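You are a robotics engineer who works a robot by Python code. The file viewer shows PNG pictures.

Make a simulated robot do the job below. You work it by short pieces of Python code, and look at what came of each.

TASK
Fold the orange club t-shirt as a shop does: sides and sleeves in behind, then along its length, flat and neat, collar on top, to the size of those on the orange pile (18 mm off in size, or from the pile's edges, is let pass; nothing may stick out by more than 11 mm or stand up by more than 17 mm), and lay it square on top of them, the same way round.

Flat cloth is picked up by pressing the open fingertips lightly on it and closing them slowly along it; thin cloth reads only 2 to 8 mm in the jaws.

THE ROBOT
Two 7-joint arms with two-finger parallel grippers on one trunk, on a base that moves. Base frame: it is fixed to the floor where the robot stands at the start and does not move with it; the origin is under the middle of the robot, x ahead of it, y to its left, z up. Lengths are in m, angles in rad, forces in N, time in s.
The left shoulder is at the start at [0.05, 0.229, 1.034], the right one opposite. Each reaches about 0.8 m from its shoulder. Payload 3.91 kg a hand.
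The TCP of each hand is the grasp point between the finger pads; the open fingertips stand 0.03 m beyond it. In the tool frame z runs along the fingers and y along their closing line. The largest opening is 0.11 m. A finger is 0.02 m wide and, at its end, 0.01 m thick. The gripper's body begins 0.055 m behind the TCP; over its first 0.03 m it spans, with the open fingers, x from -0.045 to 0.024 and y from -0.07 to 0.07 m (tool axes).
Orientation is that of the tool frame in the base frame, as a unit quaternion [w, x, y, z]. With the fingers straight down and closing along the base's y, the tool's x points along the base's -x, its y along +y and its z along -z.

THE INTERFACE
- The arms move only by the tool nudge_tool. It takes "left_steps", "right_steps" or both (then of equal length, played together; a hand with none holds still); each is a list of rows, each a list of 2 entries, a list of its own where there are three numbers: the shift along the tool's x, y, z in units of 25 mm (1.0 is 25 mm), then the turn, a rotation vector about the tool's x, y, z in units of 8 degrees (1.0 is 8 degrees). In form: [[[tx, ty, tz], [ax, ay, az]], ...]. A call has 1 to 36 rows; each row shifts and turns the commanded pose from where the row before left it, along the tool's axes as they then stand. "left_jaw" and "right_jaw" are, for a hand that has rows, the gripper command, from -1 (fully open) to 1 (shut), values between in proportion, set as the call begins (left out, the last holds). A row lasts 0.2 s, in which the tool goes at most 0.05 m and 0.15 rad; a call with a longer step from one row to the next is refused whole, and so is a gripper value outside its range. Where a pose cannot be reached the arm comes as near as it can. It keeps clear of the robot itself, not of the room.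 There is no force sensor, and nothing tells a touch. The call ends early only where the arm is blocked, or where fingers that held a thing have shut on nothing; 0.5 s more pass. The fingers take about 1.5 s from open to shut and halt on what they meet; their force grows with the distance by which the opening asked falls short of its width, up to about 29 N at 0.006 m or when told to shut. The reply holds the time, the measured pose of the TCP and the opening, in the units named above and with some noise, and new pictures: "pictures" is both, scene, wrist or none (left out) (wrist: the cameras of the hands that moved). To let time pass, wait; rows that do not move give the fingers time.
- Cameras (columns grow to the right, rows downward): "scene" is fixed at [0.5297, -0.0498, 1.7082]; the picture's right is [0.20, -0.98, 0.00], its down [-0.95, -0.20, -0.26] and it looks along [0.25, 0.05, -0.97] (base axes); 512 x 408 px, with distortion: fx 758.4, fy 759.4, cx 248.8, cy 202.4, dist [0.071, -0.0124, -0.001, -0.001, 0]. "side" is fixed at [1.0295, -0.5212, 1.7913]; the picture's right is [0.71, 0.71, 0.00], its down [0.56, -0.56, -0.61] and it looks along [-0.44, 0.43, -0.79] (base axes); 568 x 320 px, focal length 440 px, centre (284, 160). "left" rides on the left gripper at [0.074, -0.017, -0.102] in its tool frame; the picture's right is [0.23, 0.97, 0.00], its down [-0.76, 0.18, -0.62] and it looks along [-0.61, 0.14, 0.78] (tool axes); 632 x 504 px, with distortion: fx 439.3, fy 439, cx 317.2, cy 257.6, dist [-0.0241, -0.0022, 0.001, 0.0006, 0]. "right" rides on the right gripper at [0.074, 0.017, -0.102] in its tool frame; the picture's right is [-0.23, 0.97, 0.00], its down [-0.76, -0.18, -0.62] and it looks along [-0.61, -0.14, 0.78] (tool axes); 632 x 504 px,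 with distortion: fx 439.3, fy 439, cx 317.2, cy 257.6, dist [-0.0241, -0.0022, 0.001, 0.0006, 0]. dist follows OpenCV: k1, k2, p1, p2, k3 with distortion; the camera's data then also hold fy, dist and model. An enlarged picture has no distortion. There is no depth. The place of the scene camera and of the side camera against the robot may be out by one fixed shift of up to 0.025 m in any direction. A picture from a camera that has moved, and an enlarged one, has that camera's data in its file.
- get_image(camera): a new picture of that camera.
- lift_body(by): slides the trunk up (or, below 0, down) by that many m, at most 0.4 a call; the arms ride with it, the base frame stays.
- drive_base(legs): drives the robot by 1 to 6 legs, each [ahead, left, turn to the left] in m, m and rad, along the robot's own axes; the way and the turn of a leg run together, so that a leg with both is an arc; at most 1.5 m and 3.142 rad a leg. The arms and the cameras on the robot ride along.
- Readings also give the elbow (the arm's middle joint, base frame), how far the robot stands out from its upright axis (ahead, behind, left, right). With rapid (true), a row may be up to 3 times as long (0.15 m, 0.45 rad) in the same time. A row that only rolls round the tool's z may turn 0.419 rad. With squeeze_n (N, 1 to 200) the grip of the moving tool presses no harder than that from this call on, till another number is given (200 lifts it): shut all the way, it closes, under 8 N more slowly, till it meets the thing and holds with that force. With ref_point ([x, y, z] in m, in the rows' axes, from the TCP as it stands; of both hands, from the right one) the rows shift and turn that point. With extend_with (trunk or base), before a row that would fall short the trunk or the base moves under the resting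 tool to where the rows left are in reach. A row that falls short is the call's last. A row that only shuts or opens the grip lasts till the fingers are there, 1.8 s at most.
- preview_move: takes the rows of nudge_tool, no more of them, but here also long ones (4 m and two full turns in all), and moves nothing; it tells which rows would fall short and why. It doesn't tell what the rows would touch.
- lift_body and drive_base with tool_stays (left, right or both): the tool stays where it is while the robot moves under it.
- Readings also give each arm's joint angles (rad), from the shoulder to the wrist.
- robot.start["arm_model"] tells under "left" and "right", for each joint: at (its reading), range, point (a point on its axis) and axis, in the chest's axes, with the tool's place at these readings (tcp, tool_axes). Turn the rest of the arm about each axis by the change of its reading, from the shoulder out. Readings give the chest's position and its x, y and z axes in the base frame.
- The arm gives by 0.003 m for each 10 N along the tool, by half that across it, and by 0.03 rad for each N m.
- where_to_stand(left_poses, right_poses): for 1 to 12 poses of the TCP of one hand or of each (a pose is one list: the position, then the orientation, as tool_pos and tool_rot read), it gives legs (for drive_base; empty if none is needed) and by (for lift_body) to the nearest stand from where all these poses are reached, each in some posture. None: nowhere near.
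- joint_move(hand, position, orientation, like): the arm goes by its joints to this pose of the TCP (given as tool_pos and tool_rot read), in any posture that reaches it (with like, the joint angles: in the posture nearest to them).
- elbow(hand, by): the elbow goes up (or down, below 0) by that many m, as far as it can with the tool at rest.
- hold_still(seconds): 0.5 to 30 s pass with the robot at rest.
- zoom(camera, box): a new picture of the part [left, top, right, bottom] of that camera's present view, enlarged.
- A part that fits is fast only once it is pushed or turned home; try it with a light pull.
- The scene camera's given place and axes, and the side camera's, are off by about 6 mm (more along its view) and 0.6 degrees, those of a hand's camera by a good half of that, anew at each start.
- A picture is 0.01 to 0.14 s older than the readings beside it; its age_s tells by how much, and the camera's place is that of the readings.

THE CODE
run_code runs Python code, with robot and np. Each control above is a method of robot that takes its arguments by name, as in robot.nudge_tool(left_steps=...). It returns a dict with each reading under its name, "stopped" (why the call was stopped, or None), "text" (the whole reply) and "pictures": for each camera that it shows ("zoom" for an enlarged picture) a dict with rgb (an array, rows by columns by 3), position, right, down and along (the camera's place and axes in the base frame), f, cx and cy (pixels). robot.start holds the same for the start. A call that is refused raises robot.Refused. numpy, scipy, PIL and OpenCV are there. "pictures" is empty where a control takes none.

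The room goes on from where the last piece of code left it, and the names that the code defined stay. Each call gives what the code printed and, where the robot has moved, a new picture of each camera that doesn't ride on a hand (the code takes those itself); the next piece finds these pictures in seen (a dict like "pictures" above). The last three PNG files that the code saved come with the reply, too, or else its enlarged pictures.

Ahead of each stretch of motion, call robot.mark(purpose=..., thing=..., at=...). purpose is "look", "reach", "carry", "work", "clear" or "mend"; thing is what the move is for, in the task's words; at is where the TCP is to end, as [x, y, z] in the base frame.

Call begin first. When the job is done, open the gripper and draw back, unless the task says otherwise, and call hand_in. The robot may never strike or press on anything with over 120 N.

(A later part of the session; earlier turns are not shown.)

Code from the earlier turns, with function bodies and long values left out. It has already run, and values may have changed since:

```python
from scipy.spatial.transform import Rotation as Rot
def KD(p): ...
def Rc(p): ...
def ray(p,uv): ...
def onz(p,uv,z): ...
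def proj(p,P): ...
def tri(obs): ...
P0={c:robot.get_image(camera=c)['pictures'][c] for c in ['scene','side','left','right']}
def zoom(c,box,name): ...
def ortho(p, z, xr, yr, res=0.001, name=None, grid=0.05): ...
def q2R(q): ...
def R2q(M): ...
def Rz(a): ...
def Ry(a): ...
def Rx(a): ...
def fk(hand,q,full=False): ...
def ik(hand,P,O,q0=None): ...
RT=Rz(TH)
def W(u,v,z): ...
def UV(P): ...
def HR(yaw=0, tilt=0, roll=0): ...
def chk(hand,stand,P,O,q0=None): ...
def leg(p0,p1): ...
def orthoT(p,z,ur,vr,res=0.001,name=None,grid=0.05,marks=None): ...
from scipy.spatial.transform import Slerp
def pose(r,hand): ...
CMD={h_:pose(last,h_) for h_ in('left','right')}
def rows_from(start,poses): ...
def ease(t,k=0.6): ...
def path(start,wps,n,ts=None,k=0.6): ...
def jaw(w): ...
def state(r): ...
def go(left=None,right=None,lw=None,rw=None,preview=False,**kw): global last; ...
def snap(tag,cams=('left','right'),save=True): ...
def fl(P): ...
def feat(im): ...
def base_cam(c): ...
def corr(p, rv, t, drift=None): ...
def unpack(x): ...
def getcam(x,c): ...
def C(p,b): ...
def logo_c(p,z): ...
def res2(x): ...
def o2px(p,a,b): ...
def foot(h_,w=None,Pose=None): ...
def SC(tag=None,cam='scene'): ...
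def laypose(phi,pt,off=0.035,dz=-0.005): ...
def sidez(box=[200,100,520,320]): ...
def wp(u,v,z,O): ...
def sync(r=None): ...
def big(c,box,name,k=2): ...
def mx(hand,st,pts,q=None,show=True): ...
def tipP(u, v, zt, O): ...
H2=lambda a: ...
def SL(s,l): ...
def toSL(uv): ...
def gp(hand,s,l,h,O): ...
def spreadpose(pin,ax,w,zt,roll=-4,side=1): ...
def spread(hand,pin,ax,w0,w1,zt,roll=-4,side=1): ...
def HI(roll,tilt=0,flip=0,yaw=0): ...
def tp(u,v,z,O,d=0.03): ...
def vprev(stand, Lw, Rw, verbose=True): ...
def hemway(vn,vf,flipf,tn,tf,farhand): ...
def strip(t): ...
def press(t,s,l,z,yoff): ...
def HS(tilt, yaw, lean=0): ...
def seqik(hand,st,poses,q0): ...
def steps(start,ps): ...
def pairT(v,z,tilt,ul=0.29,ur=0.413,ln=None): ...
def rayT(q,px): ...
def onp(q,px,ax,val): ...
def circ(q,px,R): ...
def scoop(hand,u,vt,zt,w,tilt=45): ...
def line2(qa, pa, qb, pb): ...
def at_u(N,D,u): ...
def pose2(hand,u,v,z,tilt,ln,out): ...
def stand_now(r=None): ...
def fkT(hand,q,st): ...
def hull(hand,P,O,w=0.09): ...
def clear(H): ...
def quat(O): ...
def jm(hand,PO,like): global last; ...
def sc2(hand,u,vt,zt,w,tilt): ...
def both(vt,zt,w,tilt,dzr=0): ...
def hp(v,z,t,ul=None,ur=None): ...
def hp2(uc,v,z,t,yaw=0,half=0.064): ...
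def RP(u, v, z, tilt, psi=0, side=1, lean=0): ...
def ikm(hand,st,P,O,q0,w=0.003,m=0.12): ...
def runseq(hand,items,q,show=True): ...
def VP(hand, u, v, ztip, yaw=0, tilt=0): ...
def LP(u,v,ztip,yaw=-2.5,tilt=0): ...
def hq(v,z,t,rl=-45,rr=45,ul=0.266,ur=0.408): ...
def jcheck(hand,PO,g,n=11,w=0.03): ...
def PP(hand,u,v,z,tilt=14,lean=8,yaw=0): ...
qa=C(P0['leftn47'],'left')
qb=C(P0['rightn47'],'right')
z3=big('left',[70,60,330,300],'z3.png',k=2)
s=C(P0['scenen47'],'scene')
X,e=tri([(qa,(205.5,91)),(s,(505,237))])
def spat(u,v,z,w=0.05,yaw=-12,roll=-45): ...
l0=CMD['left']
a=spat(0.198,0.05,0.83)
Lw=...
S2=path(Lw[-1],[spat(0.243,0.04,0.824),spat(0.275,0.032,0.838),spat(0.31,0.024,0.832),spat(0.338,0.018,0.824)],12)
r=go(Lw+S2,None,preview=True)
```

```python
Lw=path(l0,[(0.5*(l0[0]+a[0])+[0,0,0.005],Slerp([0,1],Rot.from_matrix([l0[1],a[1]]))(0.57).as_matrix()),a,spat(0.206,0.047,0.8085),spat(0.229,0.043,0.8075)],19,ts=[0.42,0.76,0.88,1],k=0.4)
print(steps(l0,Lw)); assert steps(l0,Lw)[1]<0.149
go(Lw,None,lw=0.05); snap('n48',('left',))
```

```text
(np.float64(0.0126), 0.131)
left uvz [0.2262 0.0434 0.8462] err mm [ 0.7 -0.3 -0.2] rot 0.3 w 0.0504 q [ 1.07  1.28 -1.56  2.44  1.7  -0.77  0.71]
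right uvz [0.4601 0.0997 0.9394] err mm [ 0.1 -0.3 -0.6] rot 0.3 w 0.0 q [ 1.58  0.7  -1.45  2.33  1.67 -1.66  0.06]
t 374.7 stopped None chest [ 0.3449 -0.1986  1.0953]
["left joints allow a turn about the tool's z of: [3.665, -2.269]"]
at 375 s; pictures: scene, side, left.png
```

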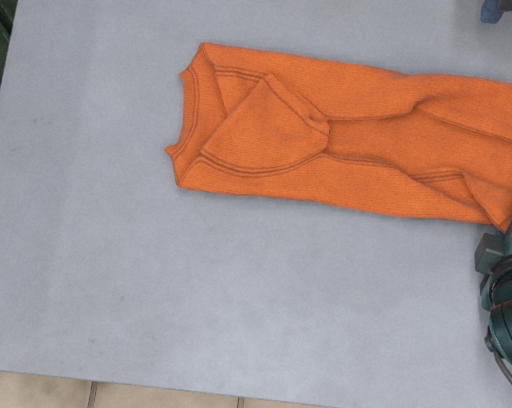

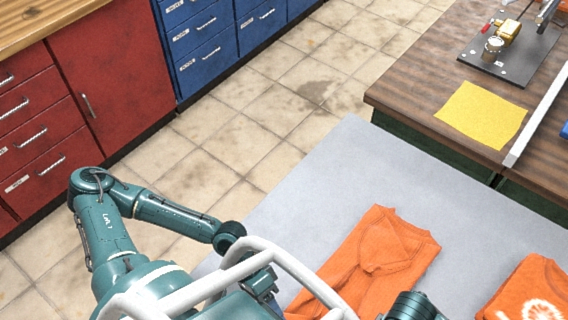

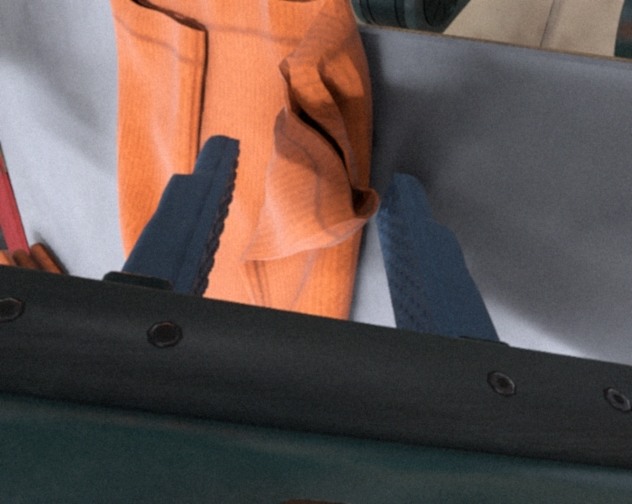

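```python
S2=path(CMD['left'],[spat(0.238,0.042,0.813),spat(0.25,0.039,0.825),spat(0.275,0.032,0.834),spat(0.305,0.024,0.83)],10,k=0.4)
go(S2,None); snap('n49')
```

```text
left uvz [0.3017 0.0249 0.8688] err mm [ 0.2  0.2 -0.1] rot 0.4 w 0.0504 q [ 1.11  0.98 -1.54  2.51  1.38 -0.82  1.24]
right uvz [0.4601 0.0997 0.9394] err mm [ 0.1 -0.3 -0.6] rot 0.2 w 0.0 q [ 1.58  0.7  -1.45  2.33  1.67 -1.66  0.06]
t 377.5 stopped None chest [ 0.3449 -0.1986  1.0953]
["left joints allow a turn about the tool's z of: [5.236, -1.745]"]
at 378 s; pictures: scene, side, left.png, right.png
```

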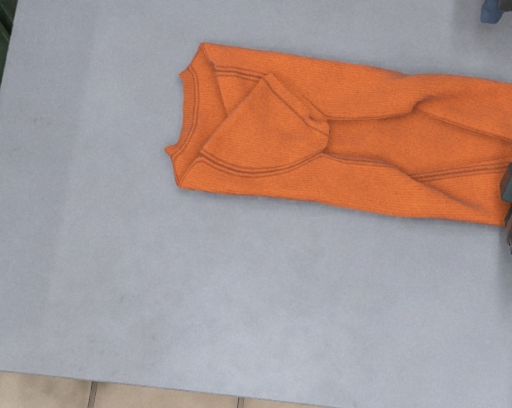

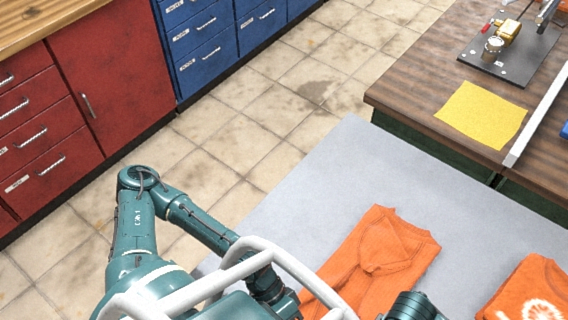

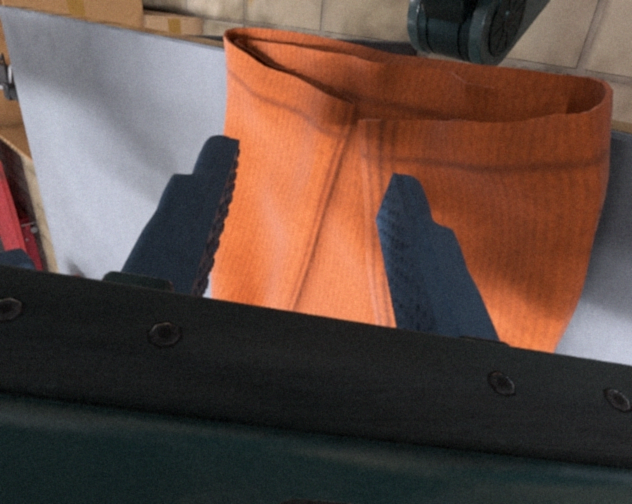

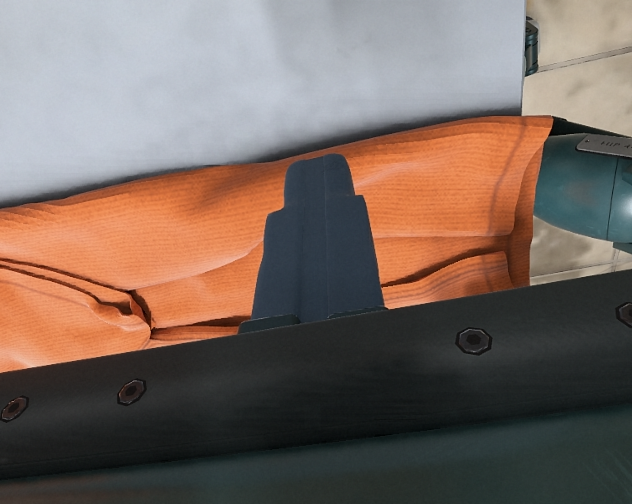

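```python
l0=CMD['left']; r0=CMD['right']
robot.mark(purpose='work',thing='orange club t-shirt (pat the sides, slide the hem over the edge)',at=[float(x) for x in VP('left',0.254,0.058,0.803)[0]])
a=VP('left',0.254,0.082,0.85)
Lw=path(l0,[(0.5*(l0[0]+a[0])+[0,0,0.025],Slerp([0,1],Rot.from_matrix([l0[1],a[1]]))(0.5).as_matrix()),a,VP('left',0.254,0.082,0.8015)],19,ts=[0.4,0.8,1],k=0.4)
Rw=path(r0,[VP('right',0.414,0.082,0.85),VP('right',0.413,0.082,0.8045)],19,ts=[0.8,1],k=0.4)
print(steps(l0,Lw),min(hull('left',*x,0.055)[:,2].min() for x in Lw[:14]))
r=go(Lw,Rw,preview=True)
if 'every row' in r['text'] and steps(l0,Lw)[1]<0.149:
    go(Lw,Rw,lw=0.055,rw=0.055); snap('n50')
```

```text
(np.float64(0.012), 0.124) 0.8257431278418281
every row is in reach
left uvz [0.2541 0.0817 0.8334] err mm [ 0.1 -0.3  1.9] rot 0.1 w 0.0554 q [ 1.45  0.6  -1.75  2.33  1.33 -1.47  0.18]
right uvz [0.4129 0.082  0.8359] err mm [-0.1  0.   1.4] rot 0.2 w 0.0551 q [ 1.4   0.51 -1.68  2.28  1.33 -1.52  0.2 ]
t 381.8 stopped None chest [ 0.3448 -0.1989  1.0961]
["left joints allow a turn about the tool's z of: [3.142, -2.967]", "right joints allow a turn about the tool's z of: [2.967, -3.142]"]
at 382 s; pictures: scene, side, left.png, right.png
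```

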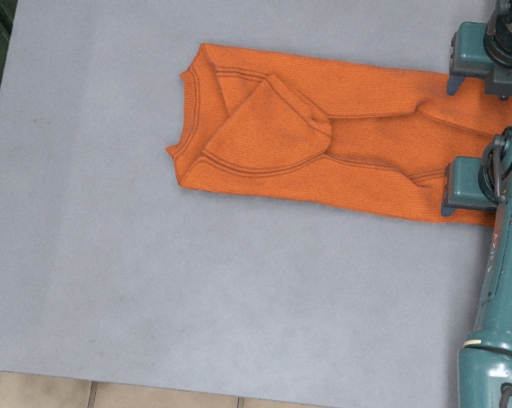

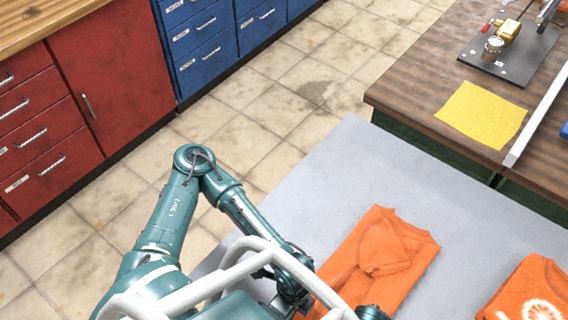

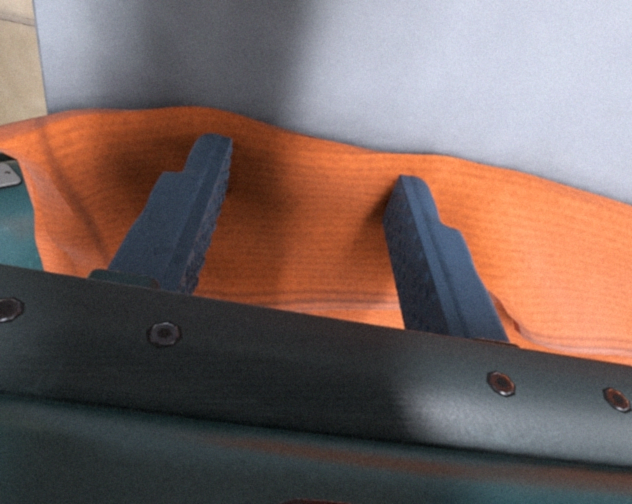

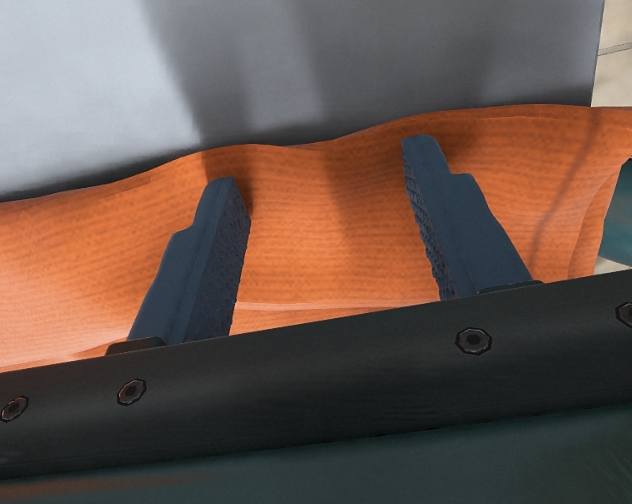

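```python
sh=RT@np.array([0,-0.021,0])
Lw=path(CMD['left'],[(CMD['left'][0]+sh,CMD['left'][1])],4); Rw=path(CMD['right'],[(CMD['right'][0]+sh,CMD['right'][1])],4)
l1,r1=Lw[-1],Rw[-1]
Lw+= [l1]+path(l1,[VP('left',0.254,0.066,0.845),pose2('left',0.26,0.15,0.885,28,8,True),pose2('left',0.265,0.245,0.895,68,15,True)],14,ts=[0.17,0.56,1],k=0.4)
Rw+= [r1]+path(r1,[VP('right',0.413,0.066,0.848),pose2('right',0.411,0.15,0.885,28,8,True),pose2('right',0.41,0.245,0.895,68,15,True)],14,ts=[0.17,0.56,1],k=0.4)
print(steps(CMD['left'],Lw))
r=go(Lw,Rw,preview=True)
if 'every row' in r['text'] and steps(CMD['left'],Lw)[1]<0.149:
    go(Lw[:5],Rw[:5])
    robot.mark(purpose='reach',thing='hem of the orange club t-shirt',at=[float(x) for x in pose2('left',0.28,-0.01,0.81,90,15,True)[0]])
    go(Lw[5:],Rw[5:])
    r=robot.drive_base(legs=[[-0.27,0.008,0]]); last=r; sync(); state(r)
    snap('n51'); p=SC('n51'); orthoT(p,0.808,(0.15,0.55),(0.0,0.5),0.0006,'o.png')
```

```text
(np.float64(0.0201), 0.137)
left hand would fall short: row 13, 14, 15 (row 13: joint 4 at its end (1 is at the shoulder); short by 0.007 m and 0.07 rad; another posture of the arm reaches the last pose; with extend_with the robot looks for a place from which the rows are in reach)
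at 382 s; pictures: scene, side
```

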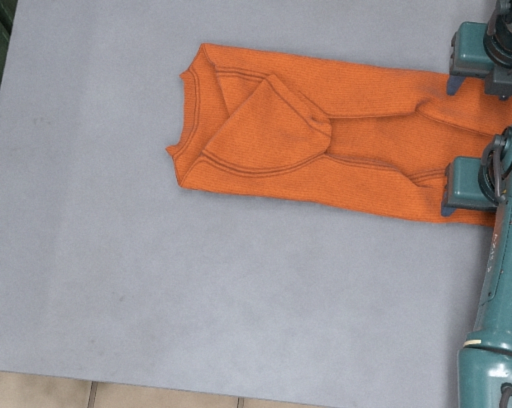

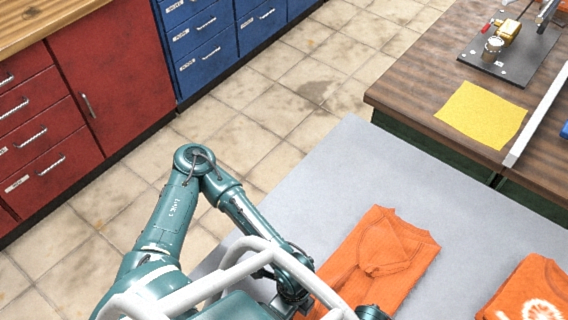

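```python
Lw=Lw[:5]+path(l1,[VP('left',0.254,0.068,0.84),pose2('left',0.266,0.19,0.875,26,7,True),pose2('left',0.272,0.265,0.89,66,15,True)],14,ts=[0.17,0.56,1],k=0.4)
Rw=Rw[:5]+path(r1,[VP('right',0.413,0.068,0.843),pose2('right',0.416,0.19,0.875,26,7,True),pose2('right',0.416,0.265,0.89,66,15,True)],14,ts=[0.17,0.56,1],k=0.4)
print(steps(CMD['left'],Lw))
r=go(Lw,Rw,preview=True)
if 'every row' in r['text'] and steps(CMD['left'],Lw)[1]<0.149:
    go(Lw[:4],Rw[:4])
    robot.mark(purpose='reach',thing='hem of the orange club t-shirt',at=[float(x) for x in pose2('left',0.28,-0.01,0.81,90,15,True)[0]])
    go(Lw[5:],Rw[5:])
    r=robot.drive_base(legs=[[-0.27,0.008,0]]); last=r; sync(); state(r)
    snap('n51'); p=SC('n51'); orthoT(p,0.808,(0.15,0.55),(0.0,0.5),0.0006,'o.png')
```

```text
(np.float64(0.0311), 0.138)
every row is in reach
left uvz [0.2541 0.0611 0.8337] err mm [0.1 0.1 2.2] rot 0.2 w 0.0554 q [ 1.43  0.59 -1.75  2.4   1.3  -1.48  0.26]
right uvz [0.4126 0.062  0.8358] err mm [-0.4  1.   1.3] rot 0.3 w 0.055 q [ 1.38  0.5  -1.69  2.34  1.3  -1.54  0.28]
t 383.1 stopped None chest [ 0.3448 -0.1987  1.0959]
["left joints allow a turn about the tool's z of: [3.316, -2.967]", "right joints allow a turn about the tool's z of: [2.793, -3.316]"]
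left uvz [0.2643 0.2373 0.902 ] err mm [ 0.  -1.3  0.2] rot 0.3 w 0.0554 q [ 1.41  0.73 -1.91  2.37 -0.04 -1.35  0.26]
right uvz [0.4237 0.2383 0.9013] err mm [-0.1 -0.3 -0.5] rot 0.3 w 0.0551 q [ 1.37  0.72 -1.87  2.35 -0.04 -1.34  0.23]
t 386.6 stopped None chest [ 0.3447 -0.1986  1.0962]
["left joints allow a turn about the tool's z of: [4.014, -4.189]", "right joints allow a turn about the tool's z of: [4.189, -4.014]"]
left uvz [ 0.2509 -0.0298  0.9022] err mm [0. 0. 0.] rot 0.0 w 0.0554 q [ 1.41  0.73 -1.91  2.37 -0.04 -1.35  0.26]
right uvz [ 0.4104 -0.0276  0.9017] err mm [0. 0. 0.] rot 0.0 w 0.0551 q [ 1.37  0.72 -1.87  2.35 -0.04 -1.34  0.23]
t 388.7 stopped None chest [ 0.336  -0.4655  1.0961]
at 389 s; pictures: scene, side, left.png, right.png, o.png
```

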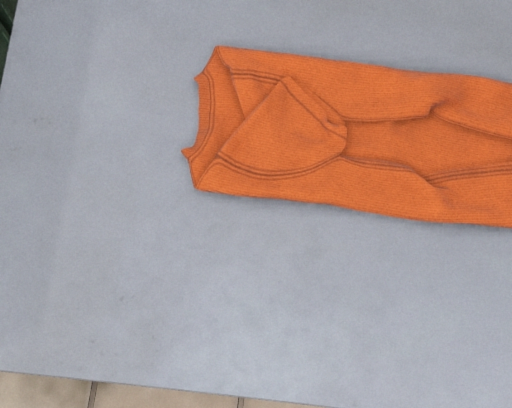

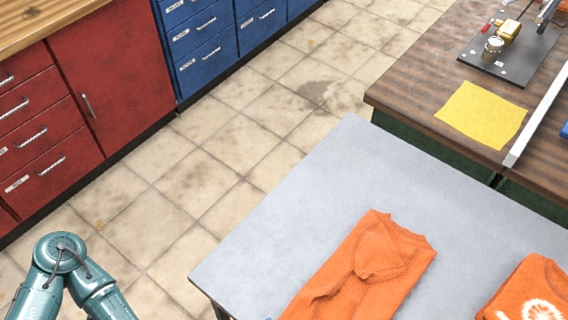

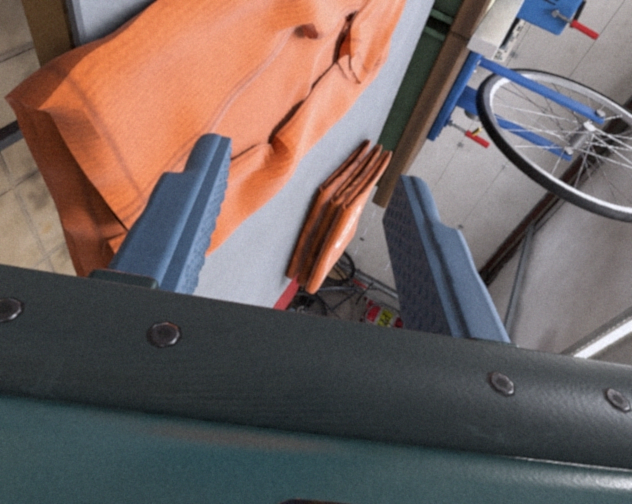

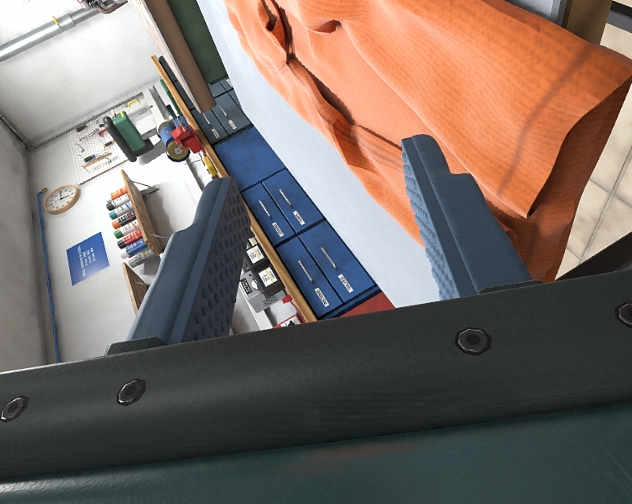

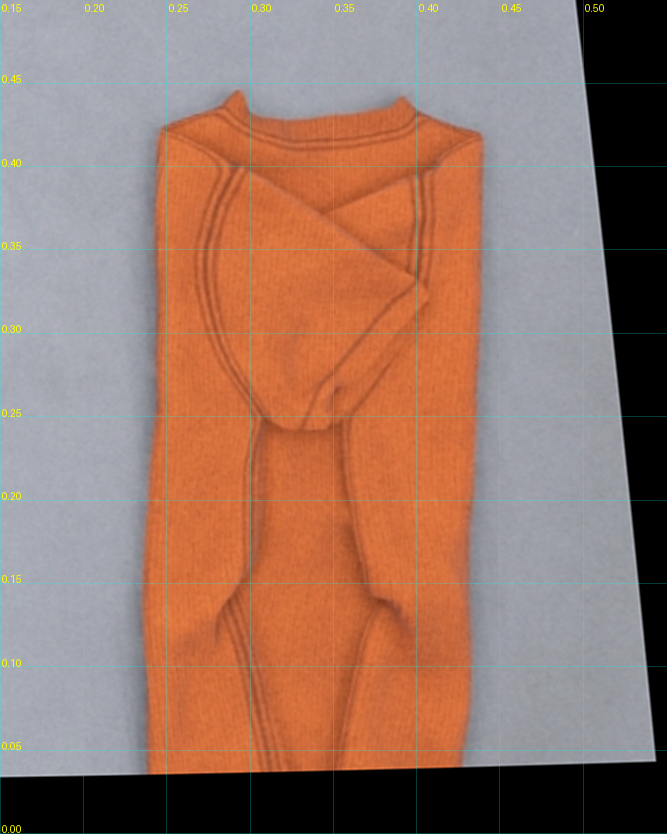

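```python
qa=C(P0['leftn51'],'left'); qb=C(P0['rightn51'],'right')
for px in [(79,45),(72,0)]: print('L edge',onp(qa,px,2,0.799).round(4))
for px in [(553,22),(556,0)]: print('R edge',onp(qb,px,2,0.801).round(4))
print('L corner',onp(qa,(6,97),2,0.79).round(3),onp(qa,(6,97),2,0.80).round(3),'R',onp(qb,(631,58),2,0.79).round(3),onp(qb,(631,58),2,0.80).round(3))
UL,UR=0.276,0.396
Lw=path(CMD['left'],[sc2('left',0.262,-0.055,0.835,0.055,88),sc2('left',0.268,-0.055,0.775,0.055,105),sc2('left',UL,-0.026,0.767,0.055,112)],13,k=0.4)
Rw=path(CMD['right'],[sc2('right',0.402,-0.055,0.835,0.055,88),sc2('right',0.402,-0.055,0.775,0.055,105),sc2('right',UR,-0.025,0.767,0.055,112)],13,k=0.4)
print(steps(CMD['left'],Lw),[round(clear(hull('left',*x,0.055)),3) for x in Lw])
r=go(Lw,Rw,preview=True)
```

```text
L edge [ 0.2476 -0.0097  0.799 ]
L edge [ 0.2327 -0.009   0.799 ]
R edge [ 0.4226 -0.0075  0.801 ]
R edge [ 0.4294 -0.007   0.801 ]
L corner [ 0.26  -0.035  0.79 ] [ 0.252 -0.041  0.8  ] R [ 0.414 -0.03   0.79 ] [ 0.422 -0.036  0.8  ]
(np.float64(0.0192), 0.08) [np.float64(0.049), np.float64(0.049), np.float64(0.049), np.float64(0.049), np.float64(0.048), np.float64(0.045), np.float64(0.041), np.float64(0.04), np.float64(0.039), np.float64(0.038), np.float64(0.033), np.float64(0.02), np.float64(0.008)]
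every row is in reach
at 389 s; pictures: scene, side
```

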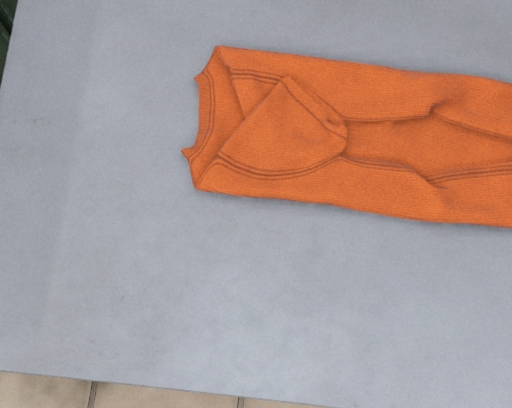

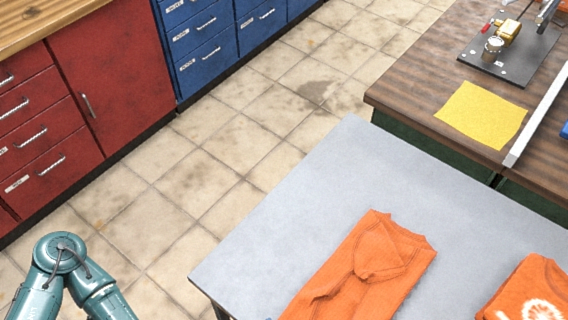

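```python
go(Lw,Rw); snap('n52')
qa2=C(P0['leftn52'],'left'); qb2=C(P0['rightn52'],'right')
```

```text
left uvz [ 0.2682 -0.0627  0.7817] err mm [-0.1  0.5  0.1] rot 0.2 w 0.0554 q [ 0.82  0.48 -2.07  1.67 -1.33 -1.64  0.5 ]
right uvz [ 0.4038 -0.062   0.7817] err mm [0.  0.2 0.1] rot 0.1 w 0.0551 q [ 0.8   0.49 -2.05  1.67 -1.35 -1.64  0.5 ]
t 392.3 stopped None chest [ 0.3362 -0.4658  1.0954]
["left joints allow a turn about the tool's z of: [3.665, -2.443]", "right joints allow a turn about the tool's z of: [2.443, -3.665]"]
at 392 s; pictures: scene, side, left.png, right.png
```

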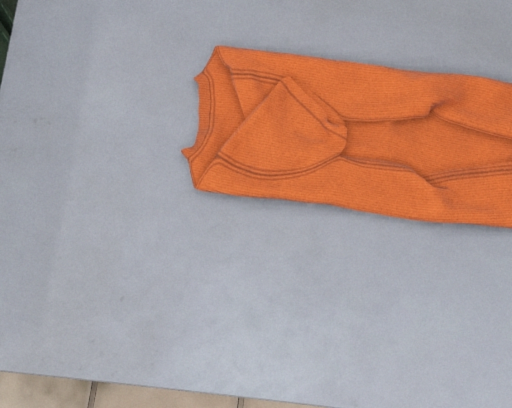

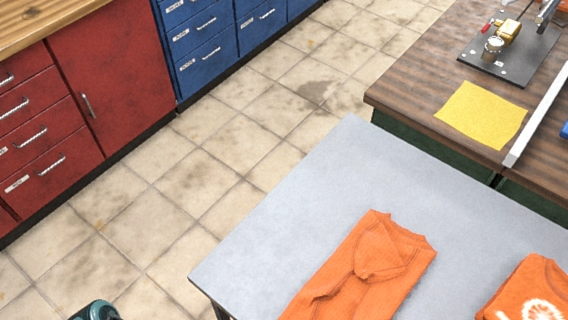

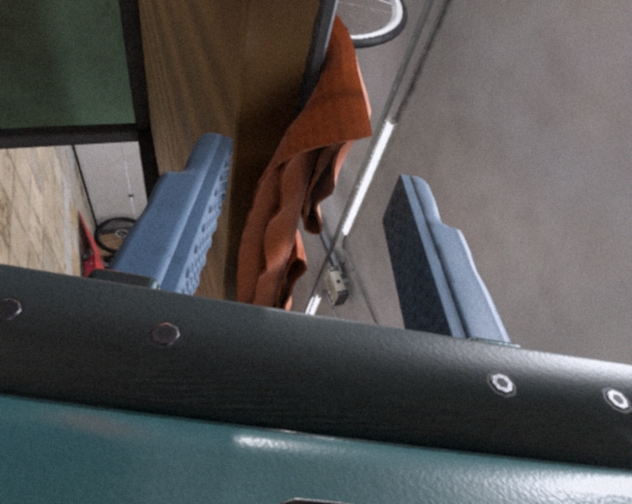

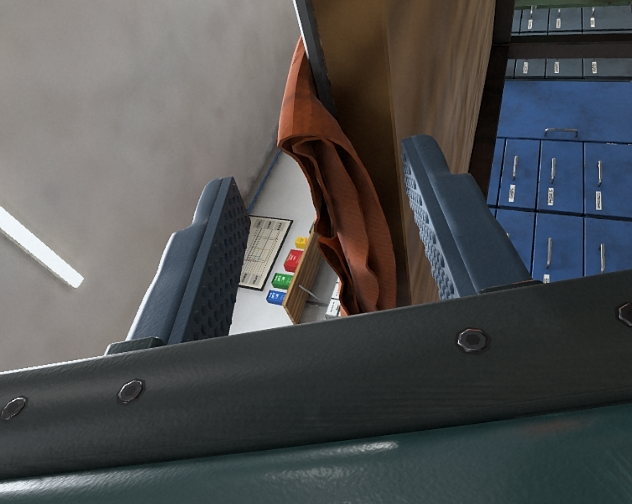

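```python
N,D=line2(qa,[(79,45),(72,0)],qa2,[(337,0),(328,45)]); print('L top',at_u(N,D,0.24))
N,D=line2(qb,[(553,22),(556,0)],qb2,[(293,0),(304,45)]); print('R top',at_u(N,D,0.43))
X,e=tri([(qa,(6,97)),(qa2,(371,135))]); print('L corner',UV(X).round(4),e)
X,e=tri([(qb,(631,58)),(qb2,(279,143))]); print('R corner',UV(X).round(4),e)
for px in [(262,172),(245,225),(238,290)]: print('L low edge',onp(qa2,px,1,-0.018).round(4),onp(qa2,px,1,-0.028).round(4))
for px in [(362,160),(388,225),(397,290)]: print('R low edge',onp(qb2,px,1,-0.018).round(4),onp(qb2,px,1,-0.028).round(4))
```

```text
L top [ 0.24   -0.0096  0.7993]
R top [ 0.43   -0.0059  0.7998]
L corner [ 0.2499 -0.0432  0.8035] [0.0005, 0.0005]
R corner [ 0.4195 -0.0371  0.7996] [0.0024, 0.0024]
L low edge [ 0.2881 -0.018   0.7813] [ 0.2781 -0.028   0.7776]
L low edge [ 0.3189 -0.018   0.7776] [ 0.3062 -0.028   0.7742]
L low edge [ 0.3728 -0.018   0.7785] [ 0.3555 -0.028   0.7751]
R low edge [ 0.3924 -0.018   0.7828] [ 0.4021 -0.028   0.7788]
R low edge [ 0.356  -0.018   0.7769] [ 0.369  -0.028   0.7733]
R low edge [ 0.3021 -0.018   0.7774] [ 0.3199 -0.028   0.7738]
at 392 s; pictures: none, as the robot has not moved
```

```python
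def both(vt,zt,w,tilt,dvr=0.0035): return sc2('left',UL,vt,zt,w,tilt),sc2('right',UR,vt+dvr,zt+0.0005,w,tilt)
seq=[both(-0.0165,0.771,0.055,112),both(-0.0165,0.783,0.055,110),both(-0.023,0.797,0.055,104),both(-0.021,0.804,0.055,99),both(-0.0145,0.8035,0.055,95)]
Lw=path(CMD['left'],[s[0] for s in seq],11,ts=[0.17,0.37,0.62,0.8,1],k=0.3); Rw=path(CMD['right'],[s[1] for s in seq],11,ts=[0.17,0.37,0.62,0.8,1],k=0.3)
go(Lw,Rw); snap('n53',save=False)
zl=big('left',[150,80,370,310],'zl.png',k=2); zr=big('right',[300,80,500,320],'zr.png',k=2)
```

```text
left uvz [ 0.2681 -0.0453  0.8277] err mm [-0.1  0.5 -0.7] rot 0.2 w 0.0554 q [ 0.94  0.6  -1.99  2.01 -0.99 -1.47  0.36]
right uvz [ 0.4032 -0.0422  0.8282] err mm [-0.6  0.  -0.7] rot 0.1 w 0.0551 q [ 0.92  0.61 -1.96  2.01 -1.   -1.46  0.35]
t 394.9 stopped None chest [ 0.3361 -0.4656  1.0969]
["left joints allow a turn about the tool's z of: [3.665, -2.793]", "right joints allow a turn about the tool's z of: [2.793, -3.665]"]
at 395 s; pictures: scene, side, zl.png, zr.png
```

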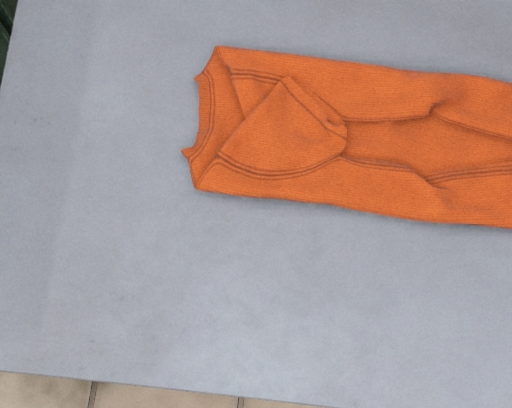

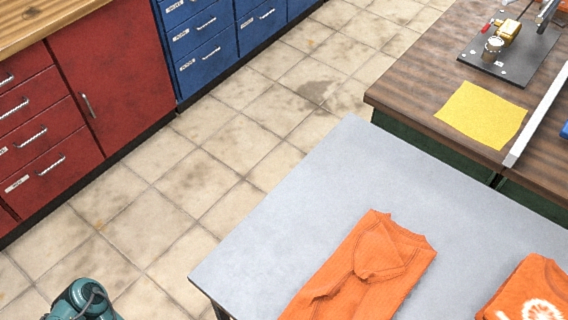

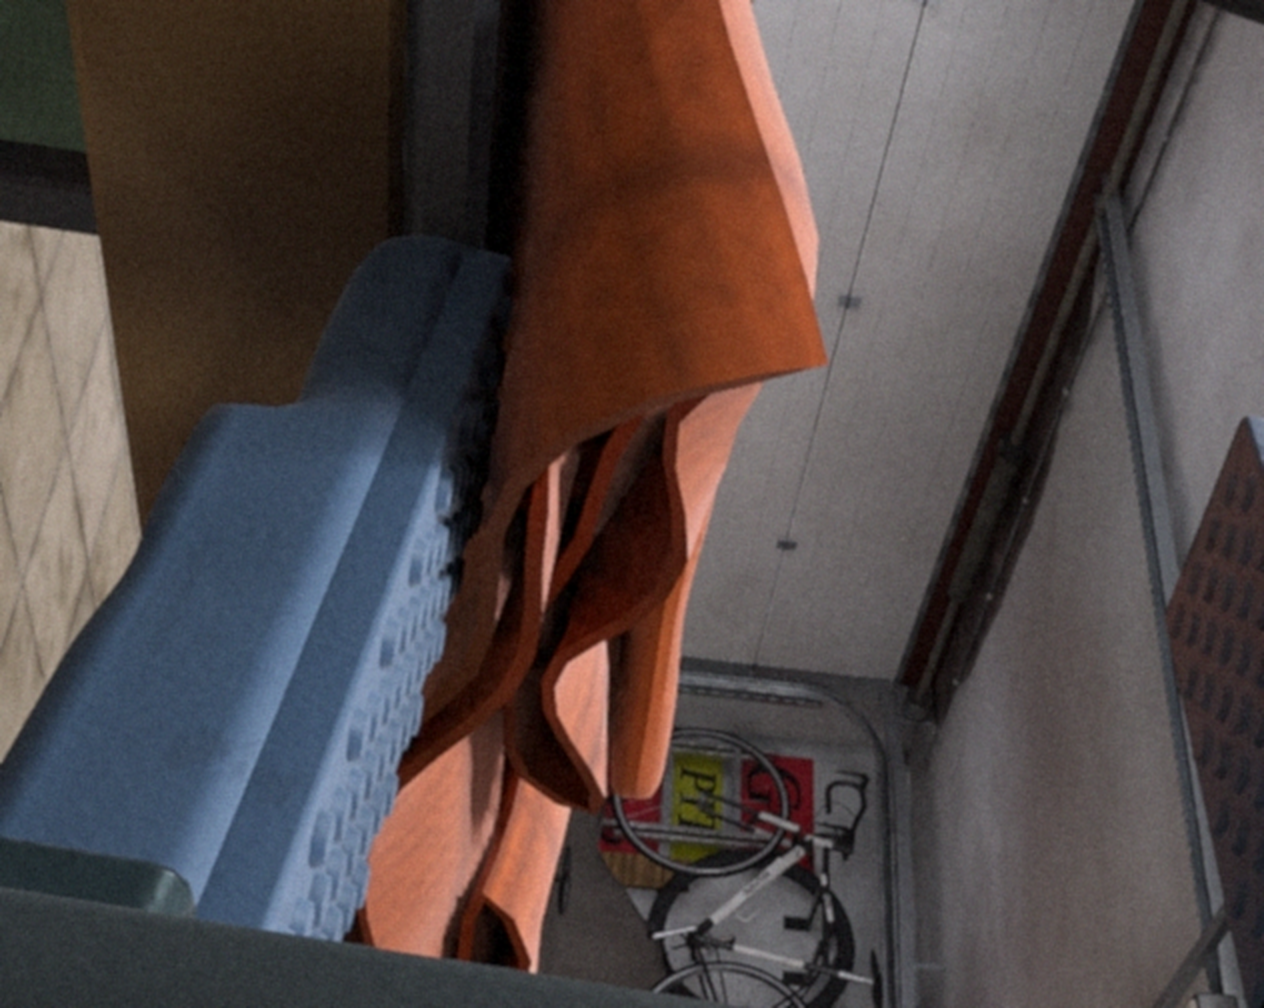

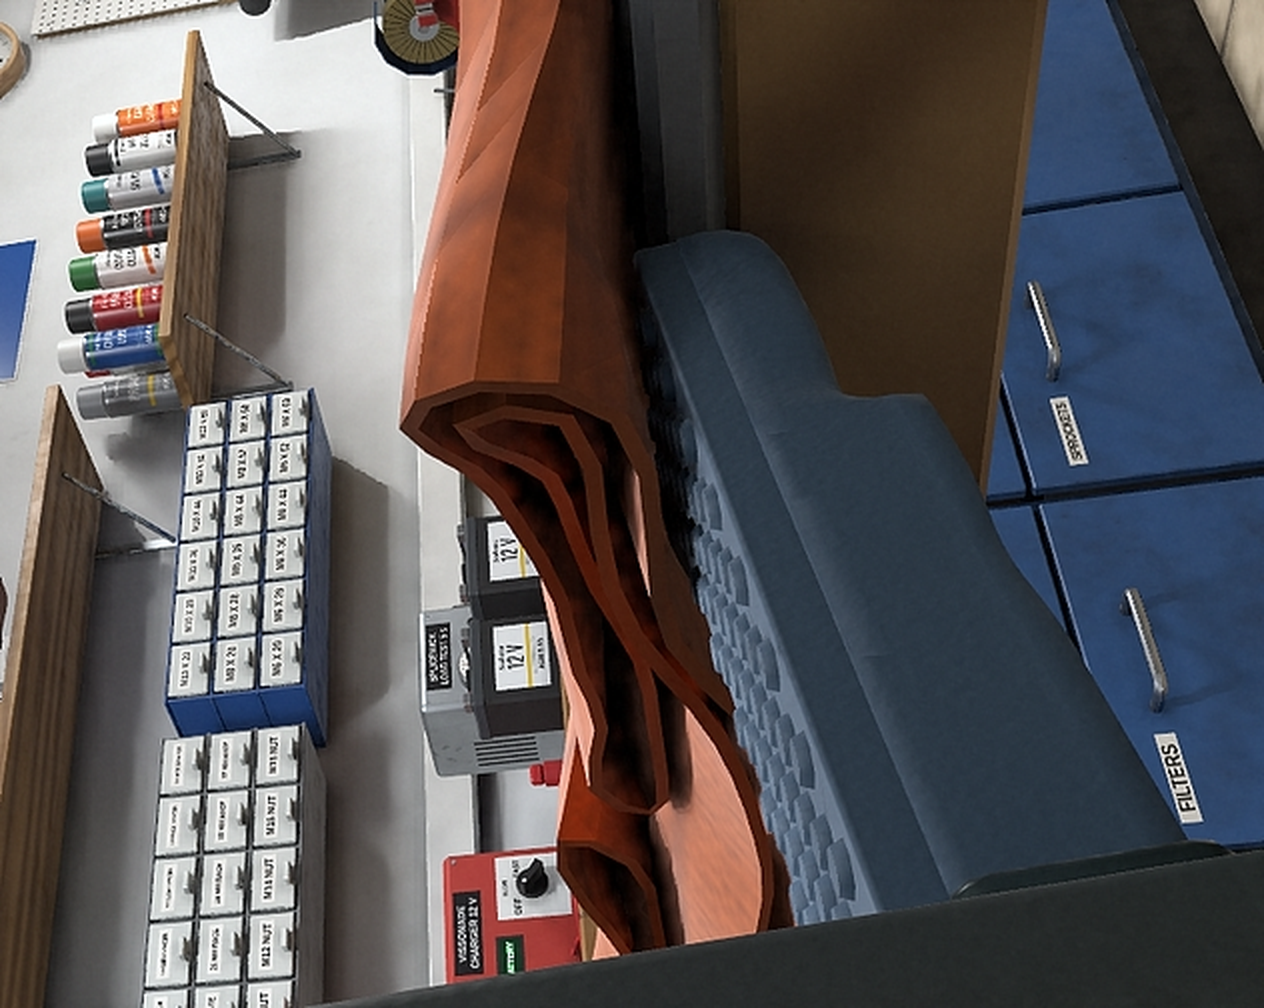

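```python
ws=[0.036,0.022,0.010,0.006,0.006]
Lw=[both(-0.0145,0.8045,w,90)[0] for w in ws]; Rw=[both(-0.0145,0.8045,w,90)[1] for w in ws]
go(Lw,Rw,lw=0.0,rw=0.0)
zl=big('left',[230,100,400,290],'zl.png',k=1); zr=big('right',[240,100,400,290],'zr.png',k=1)
```

```text
left uvz [ 0.2686 -0.0432  0.807 ] err mm [ 0.4  0.3 -0.5] rot 0.1 w 0.0044 q [ 0.93  0.6  -1.97  2.   -0.92 -1.43  0.38]
right uvz [ 0.4033 -0.0396  0.808 ] err mm [-0.5  0.4  0. ] rot 0.4 w 0.0042 q [ 0.92  0.61 -1.96  2.   -0.92 -1.42  0.38]
t 396.2 stopped None chest [ 0.336  -0.4657  1.096 ]
["left joints allow a turn about the tool's z of: [3.665, -3.316]", "right joints allow a turn about the tool's z of: [3.316, -3.665]"]
at 396 s; pictures: scene, side, zl.png, zr.png
```

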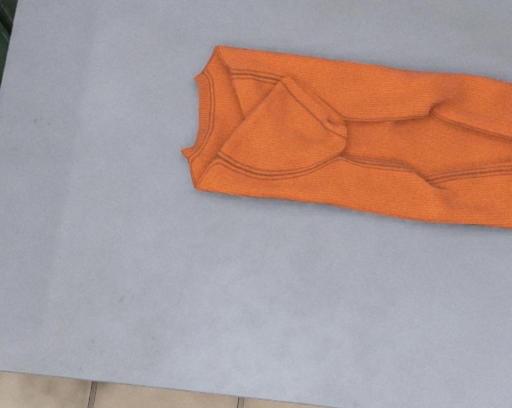

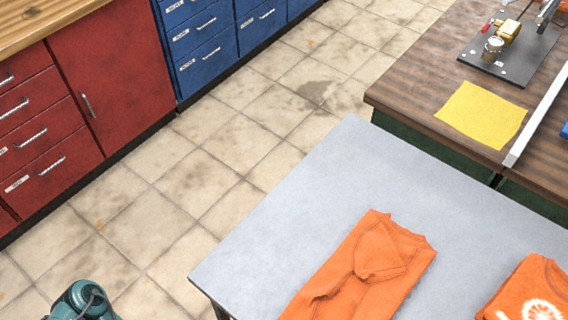

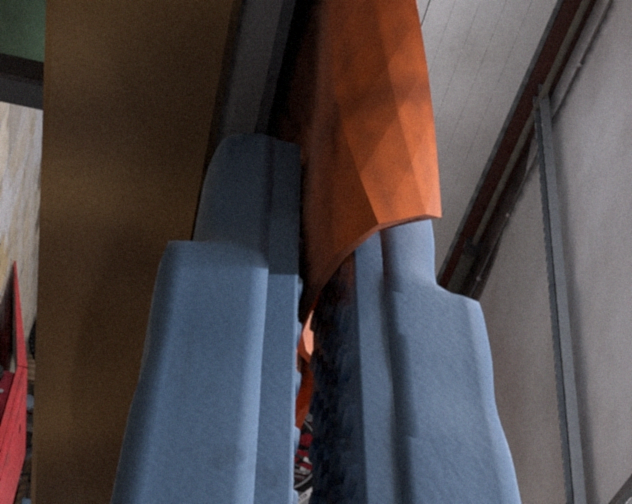

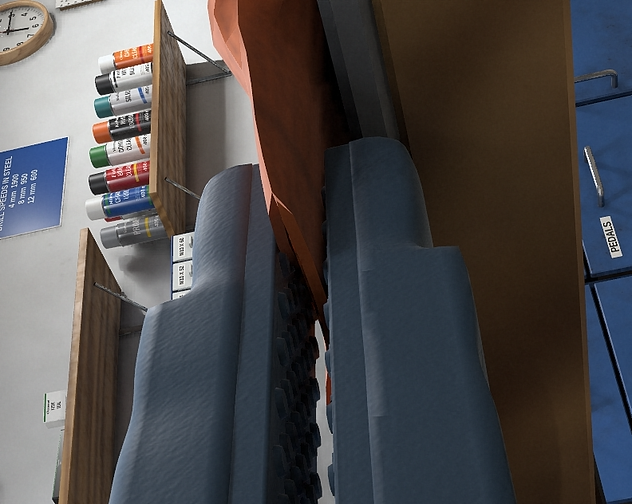

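```python
robot.mark(purpose='work',thing='orange club t-shirt (fold along its length)',at=[float(x) for x in hp2(0.342,0.224,0.838,-55,-2,0.061)[0][0]])
def hp3(uc,v,z,t,yaw=0,half=0.061):
    a=hp2(uc,v,z,t,yaw,half); return a[0],(a[1][0]+RT@np.array([0,0.002,0]),a[1][1])
seq=[hp3(0.336,-0.024,0.835,62),hp3(0.336,-0.034,0.87,43),hp3(0.336,-0.042,0.92,29),hp3(0.336,-0.054,0.975,19),hp3(0.336,-0.064,1.028,13)]
Lw=path(CMD['left'],[s[0] for s in seq],18,ts=[0.25,0.46,0.65,0.83,1],k=0.4); Rw=path(CMD['right'],[s[1] for s in seq],18,ts=[0.25,0.46,0.65,0.83,1],k=0.4)
print(steps(CMD['left'],Lw))
r=go(Lw,Rw,preview=True)
if 'every row' in r['text']:
    go(Lw,Rw); snap('n54'); p=SC('n54'); orthoT(p,0.803,(0.15,0.55),(0.0,0.4),0.0006,'o.png')
```

```text
(np.float64(0.0202), 0.113)
every row is in reach
left uvz [ 0.2676 -0.0701  1.0558] err mm [ 0.4  0.4 -0.4] rot 0.1 w 0.0043 q [ 1.69  0.63 -1.23  2.04  1.66 -1.6  -0.16]
right uvz [ 0.4045 -0.0689  1.0563] err mm [-0.3 -0.4  0.1] rot 0.3 w 0.0042 q [ 1.68  0.64 -1.21  2.05  1.66 -1.61 -0.16]
t 400.4 stopped None chest [ 0.3362 -0.4659  1.097 ]
["left joints allow a turn about the tool's z of: [2.793, -3.142]", "right joints allow a turn about the tool's z of: [3.142, -2.793]"]
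at 401 s; pictures: scene, side, left.png, right.png, o.png
```

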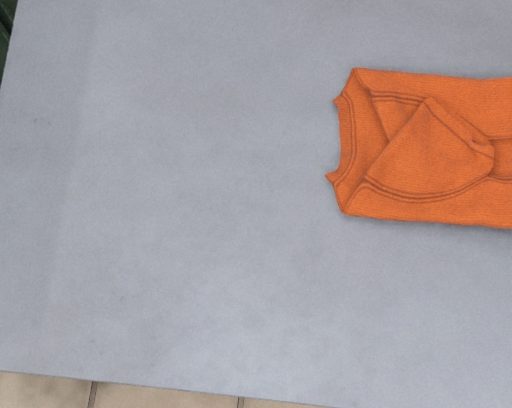

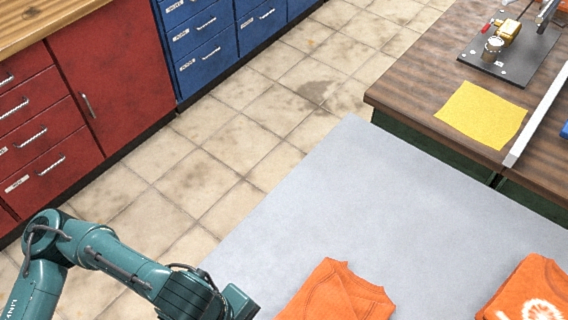

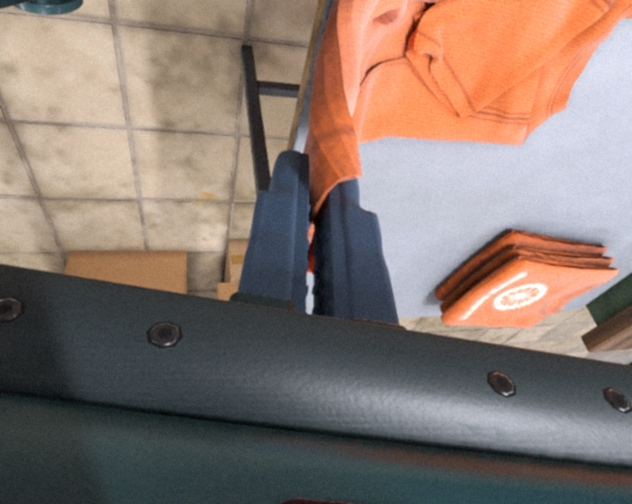

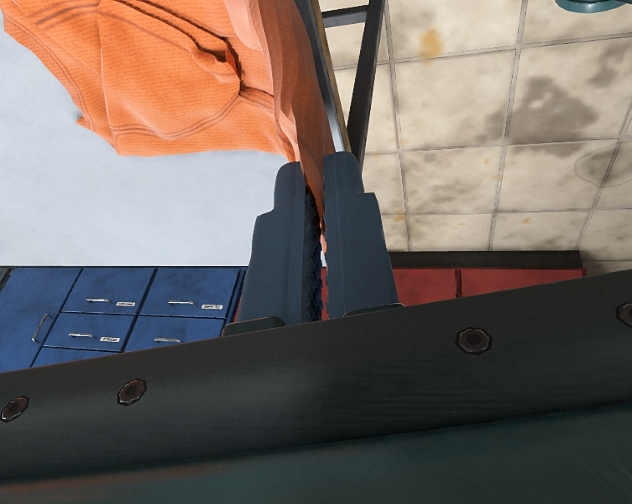

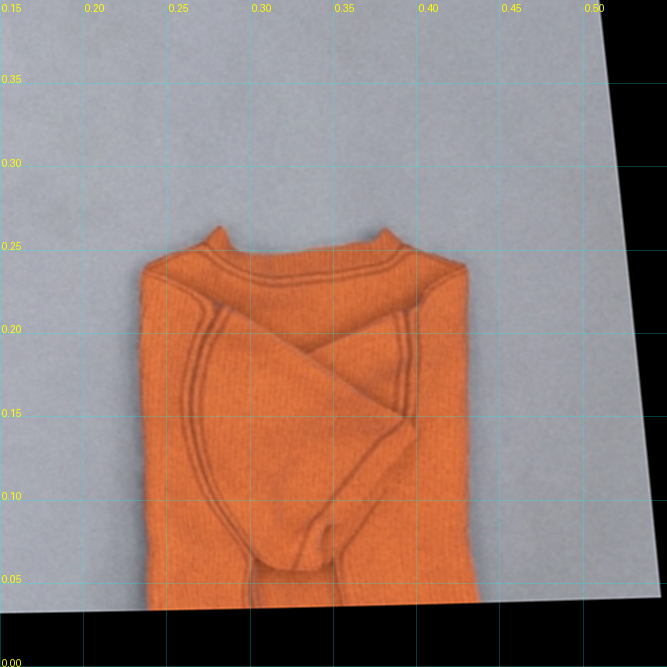

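```python
seq=[hp3(0.335,-0.01,1.026,6),hp3(0.334,0.042,1.017,-4)]
Lw=path(CMD['left'],[s[0] for s in seq],8); Rw=path(CMD['right'],[s[1] for s in seq],8)
r=go(Lw,Rw,preview=True)
if 'every row' in r['text']:
    go(Lw,Rw)
    r=robot.drive_base(legs=[[0.268,0.0,0]],tool_stays='both'); last=r; state(r)
    seq=[hp3(0.334,0.10,0.972,-14),hp3(0.333,0.158,0.918,-27),hp3(0.333,0.198,0.876,-42),hp3(0.333,0.217,0.853,-51)]
    Lw=path(CMD['left'],[s[0] for s in seq],15); Rw=path(CMD['right'],[s[1] for s in seq],15)
    r=go(Lw,Rw,preview=True)
    if 'every row' in r['text']:
        go(Lw,Rw); snap('n55')
        z=big('scene',[300,20,512,240],'z.png',k=1); orthoT(z,0.858,(0.20,0.46),(0.1,0.3),0.0003,'a.png',grid=0.01); orthoT(z,0.806,(0.20,0.46),(0.03,0.3),0.0003,'b.png',grid=0.01)
```

```text
every row is in reach
left uvz [0.2649 0.0443 1.0452] err mm [-0.3  0.3 -0.7] rot 0.2 w 0.0043 q [ 1.67  0.41 -1.28  1.34  1.79 -1.73 -0.57]
right uvz [0.4032 0.0458 1.0458] err mm [ 0.4 -0.3 -0.1] rot 0.1 w 0.0042 q [ 1.66  0.4  -1.27  1.33  1.78 -1.74 -0.56]
t 403.1 stopped None chest [ 0.3361 -0.4659  1.0955]
["left joints allow a turn about the tool's z of: [2.443, -3.665]", "right joints allow a turn about the tool's z of: [3.665, -2.443]"]
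left uvz [0.2671 0.0483 1.0449] err mm [ 1.8  4.3 -1. ] rot 0.4 w 0.0043 q [ 1.7   0.64 -1.14  2.36  2.04 -1.57  0.23]
right uvz [0.4035 0.0491 1.046 ] err mm [0.8 3.1 0.1] rot 0.3 w 0.0042 q [ 1.68  0.64 -1.12  2.36  2.03 -1.59  0.26]
t 409.5 stopped None chest [ 0.3354 -0.195   1.0964]
every row is in reach
left uvz [0.2672 0.2427 0.8692] err mm [ 2.9  3.2 -2. ] rot 0.6 w 0.0043 q [ 1.28  0.28 -1.41  1.    2.12 -1.94 -0.62]
right uvz [0.4033 0.2433 0.87  ] err mm [ 1.5  1.7 -1.2] rot 0.4 w 0.0042 q [ 1.29  0.29 -1.42  1.    2.13 -1.92 -0.62]
t 413.5 stopped None chest [ 0.3354 -0.1949  1.0965]
["left joints allow a turn about the tool's z of: [2.443, -3.84]", "right joints allow a turn about the tool's z of: [3.84, -2.443]"]
at 414 s; pictures: scene, side, z.png, a.png, b.png
```

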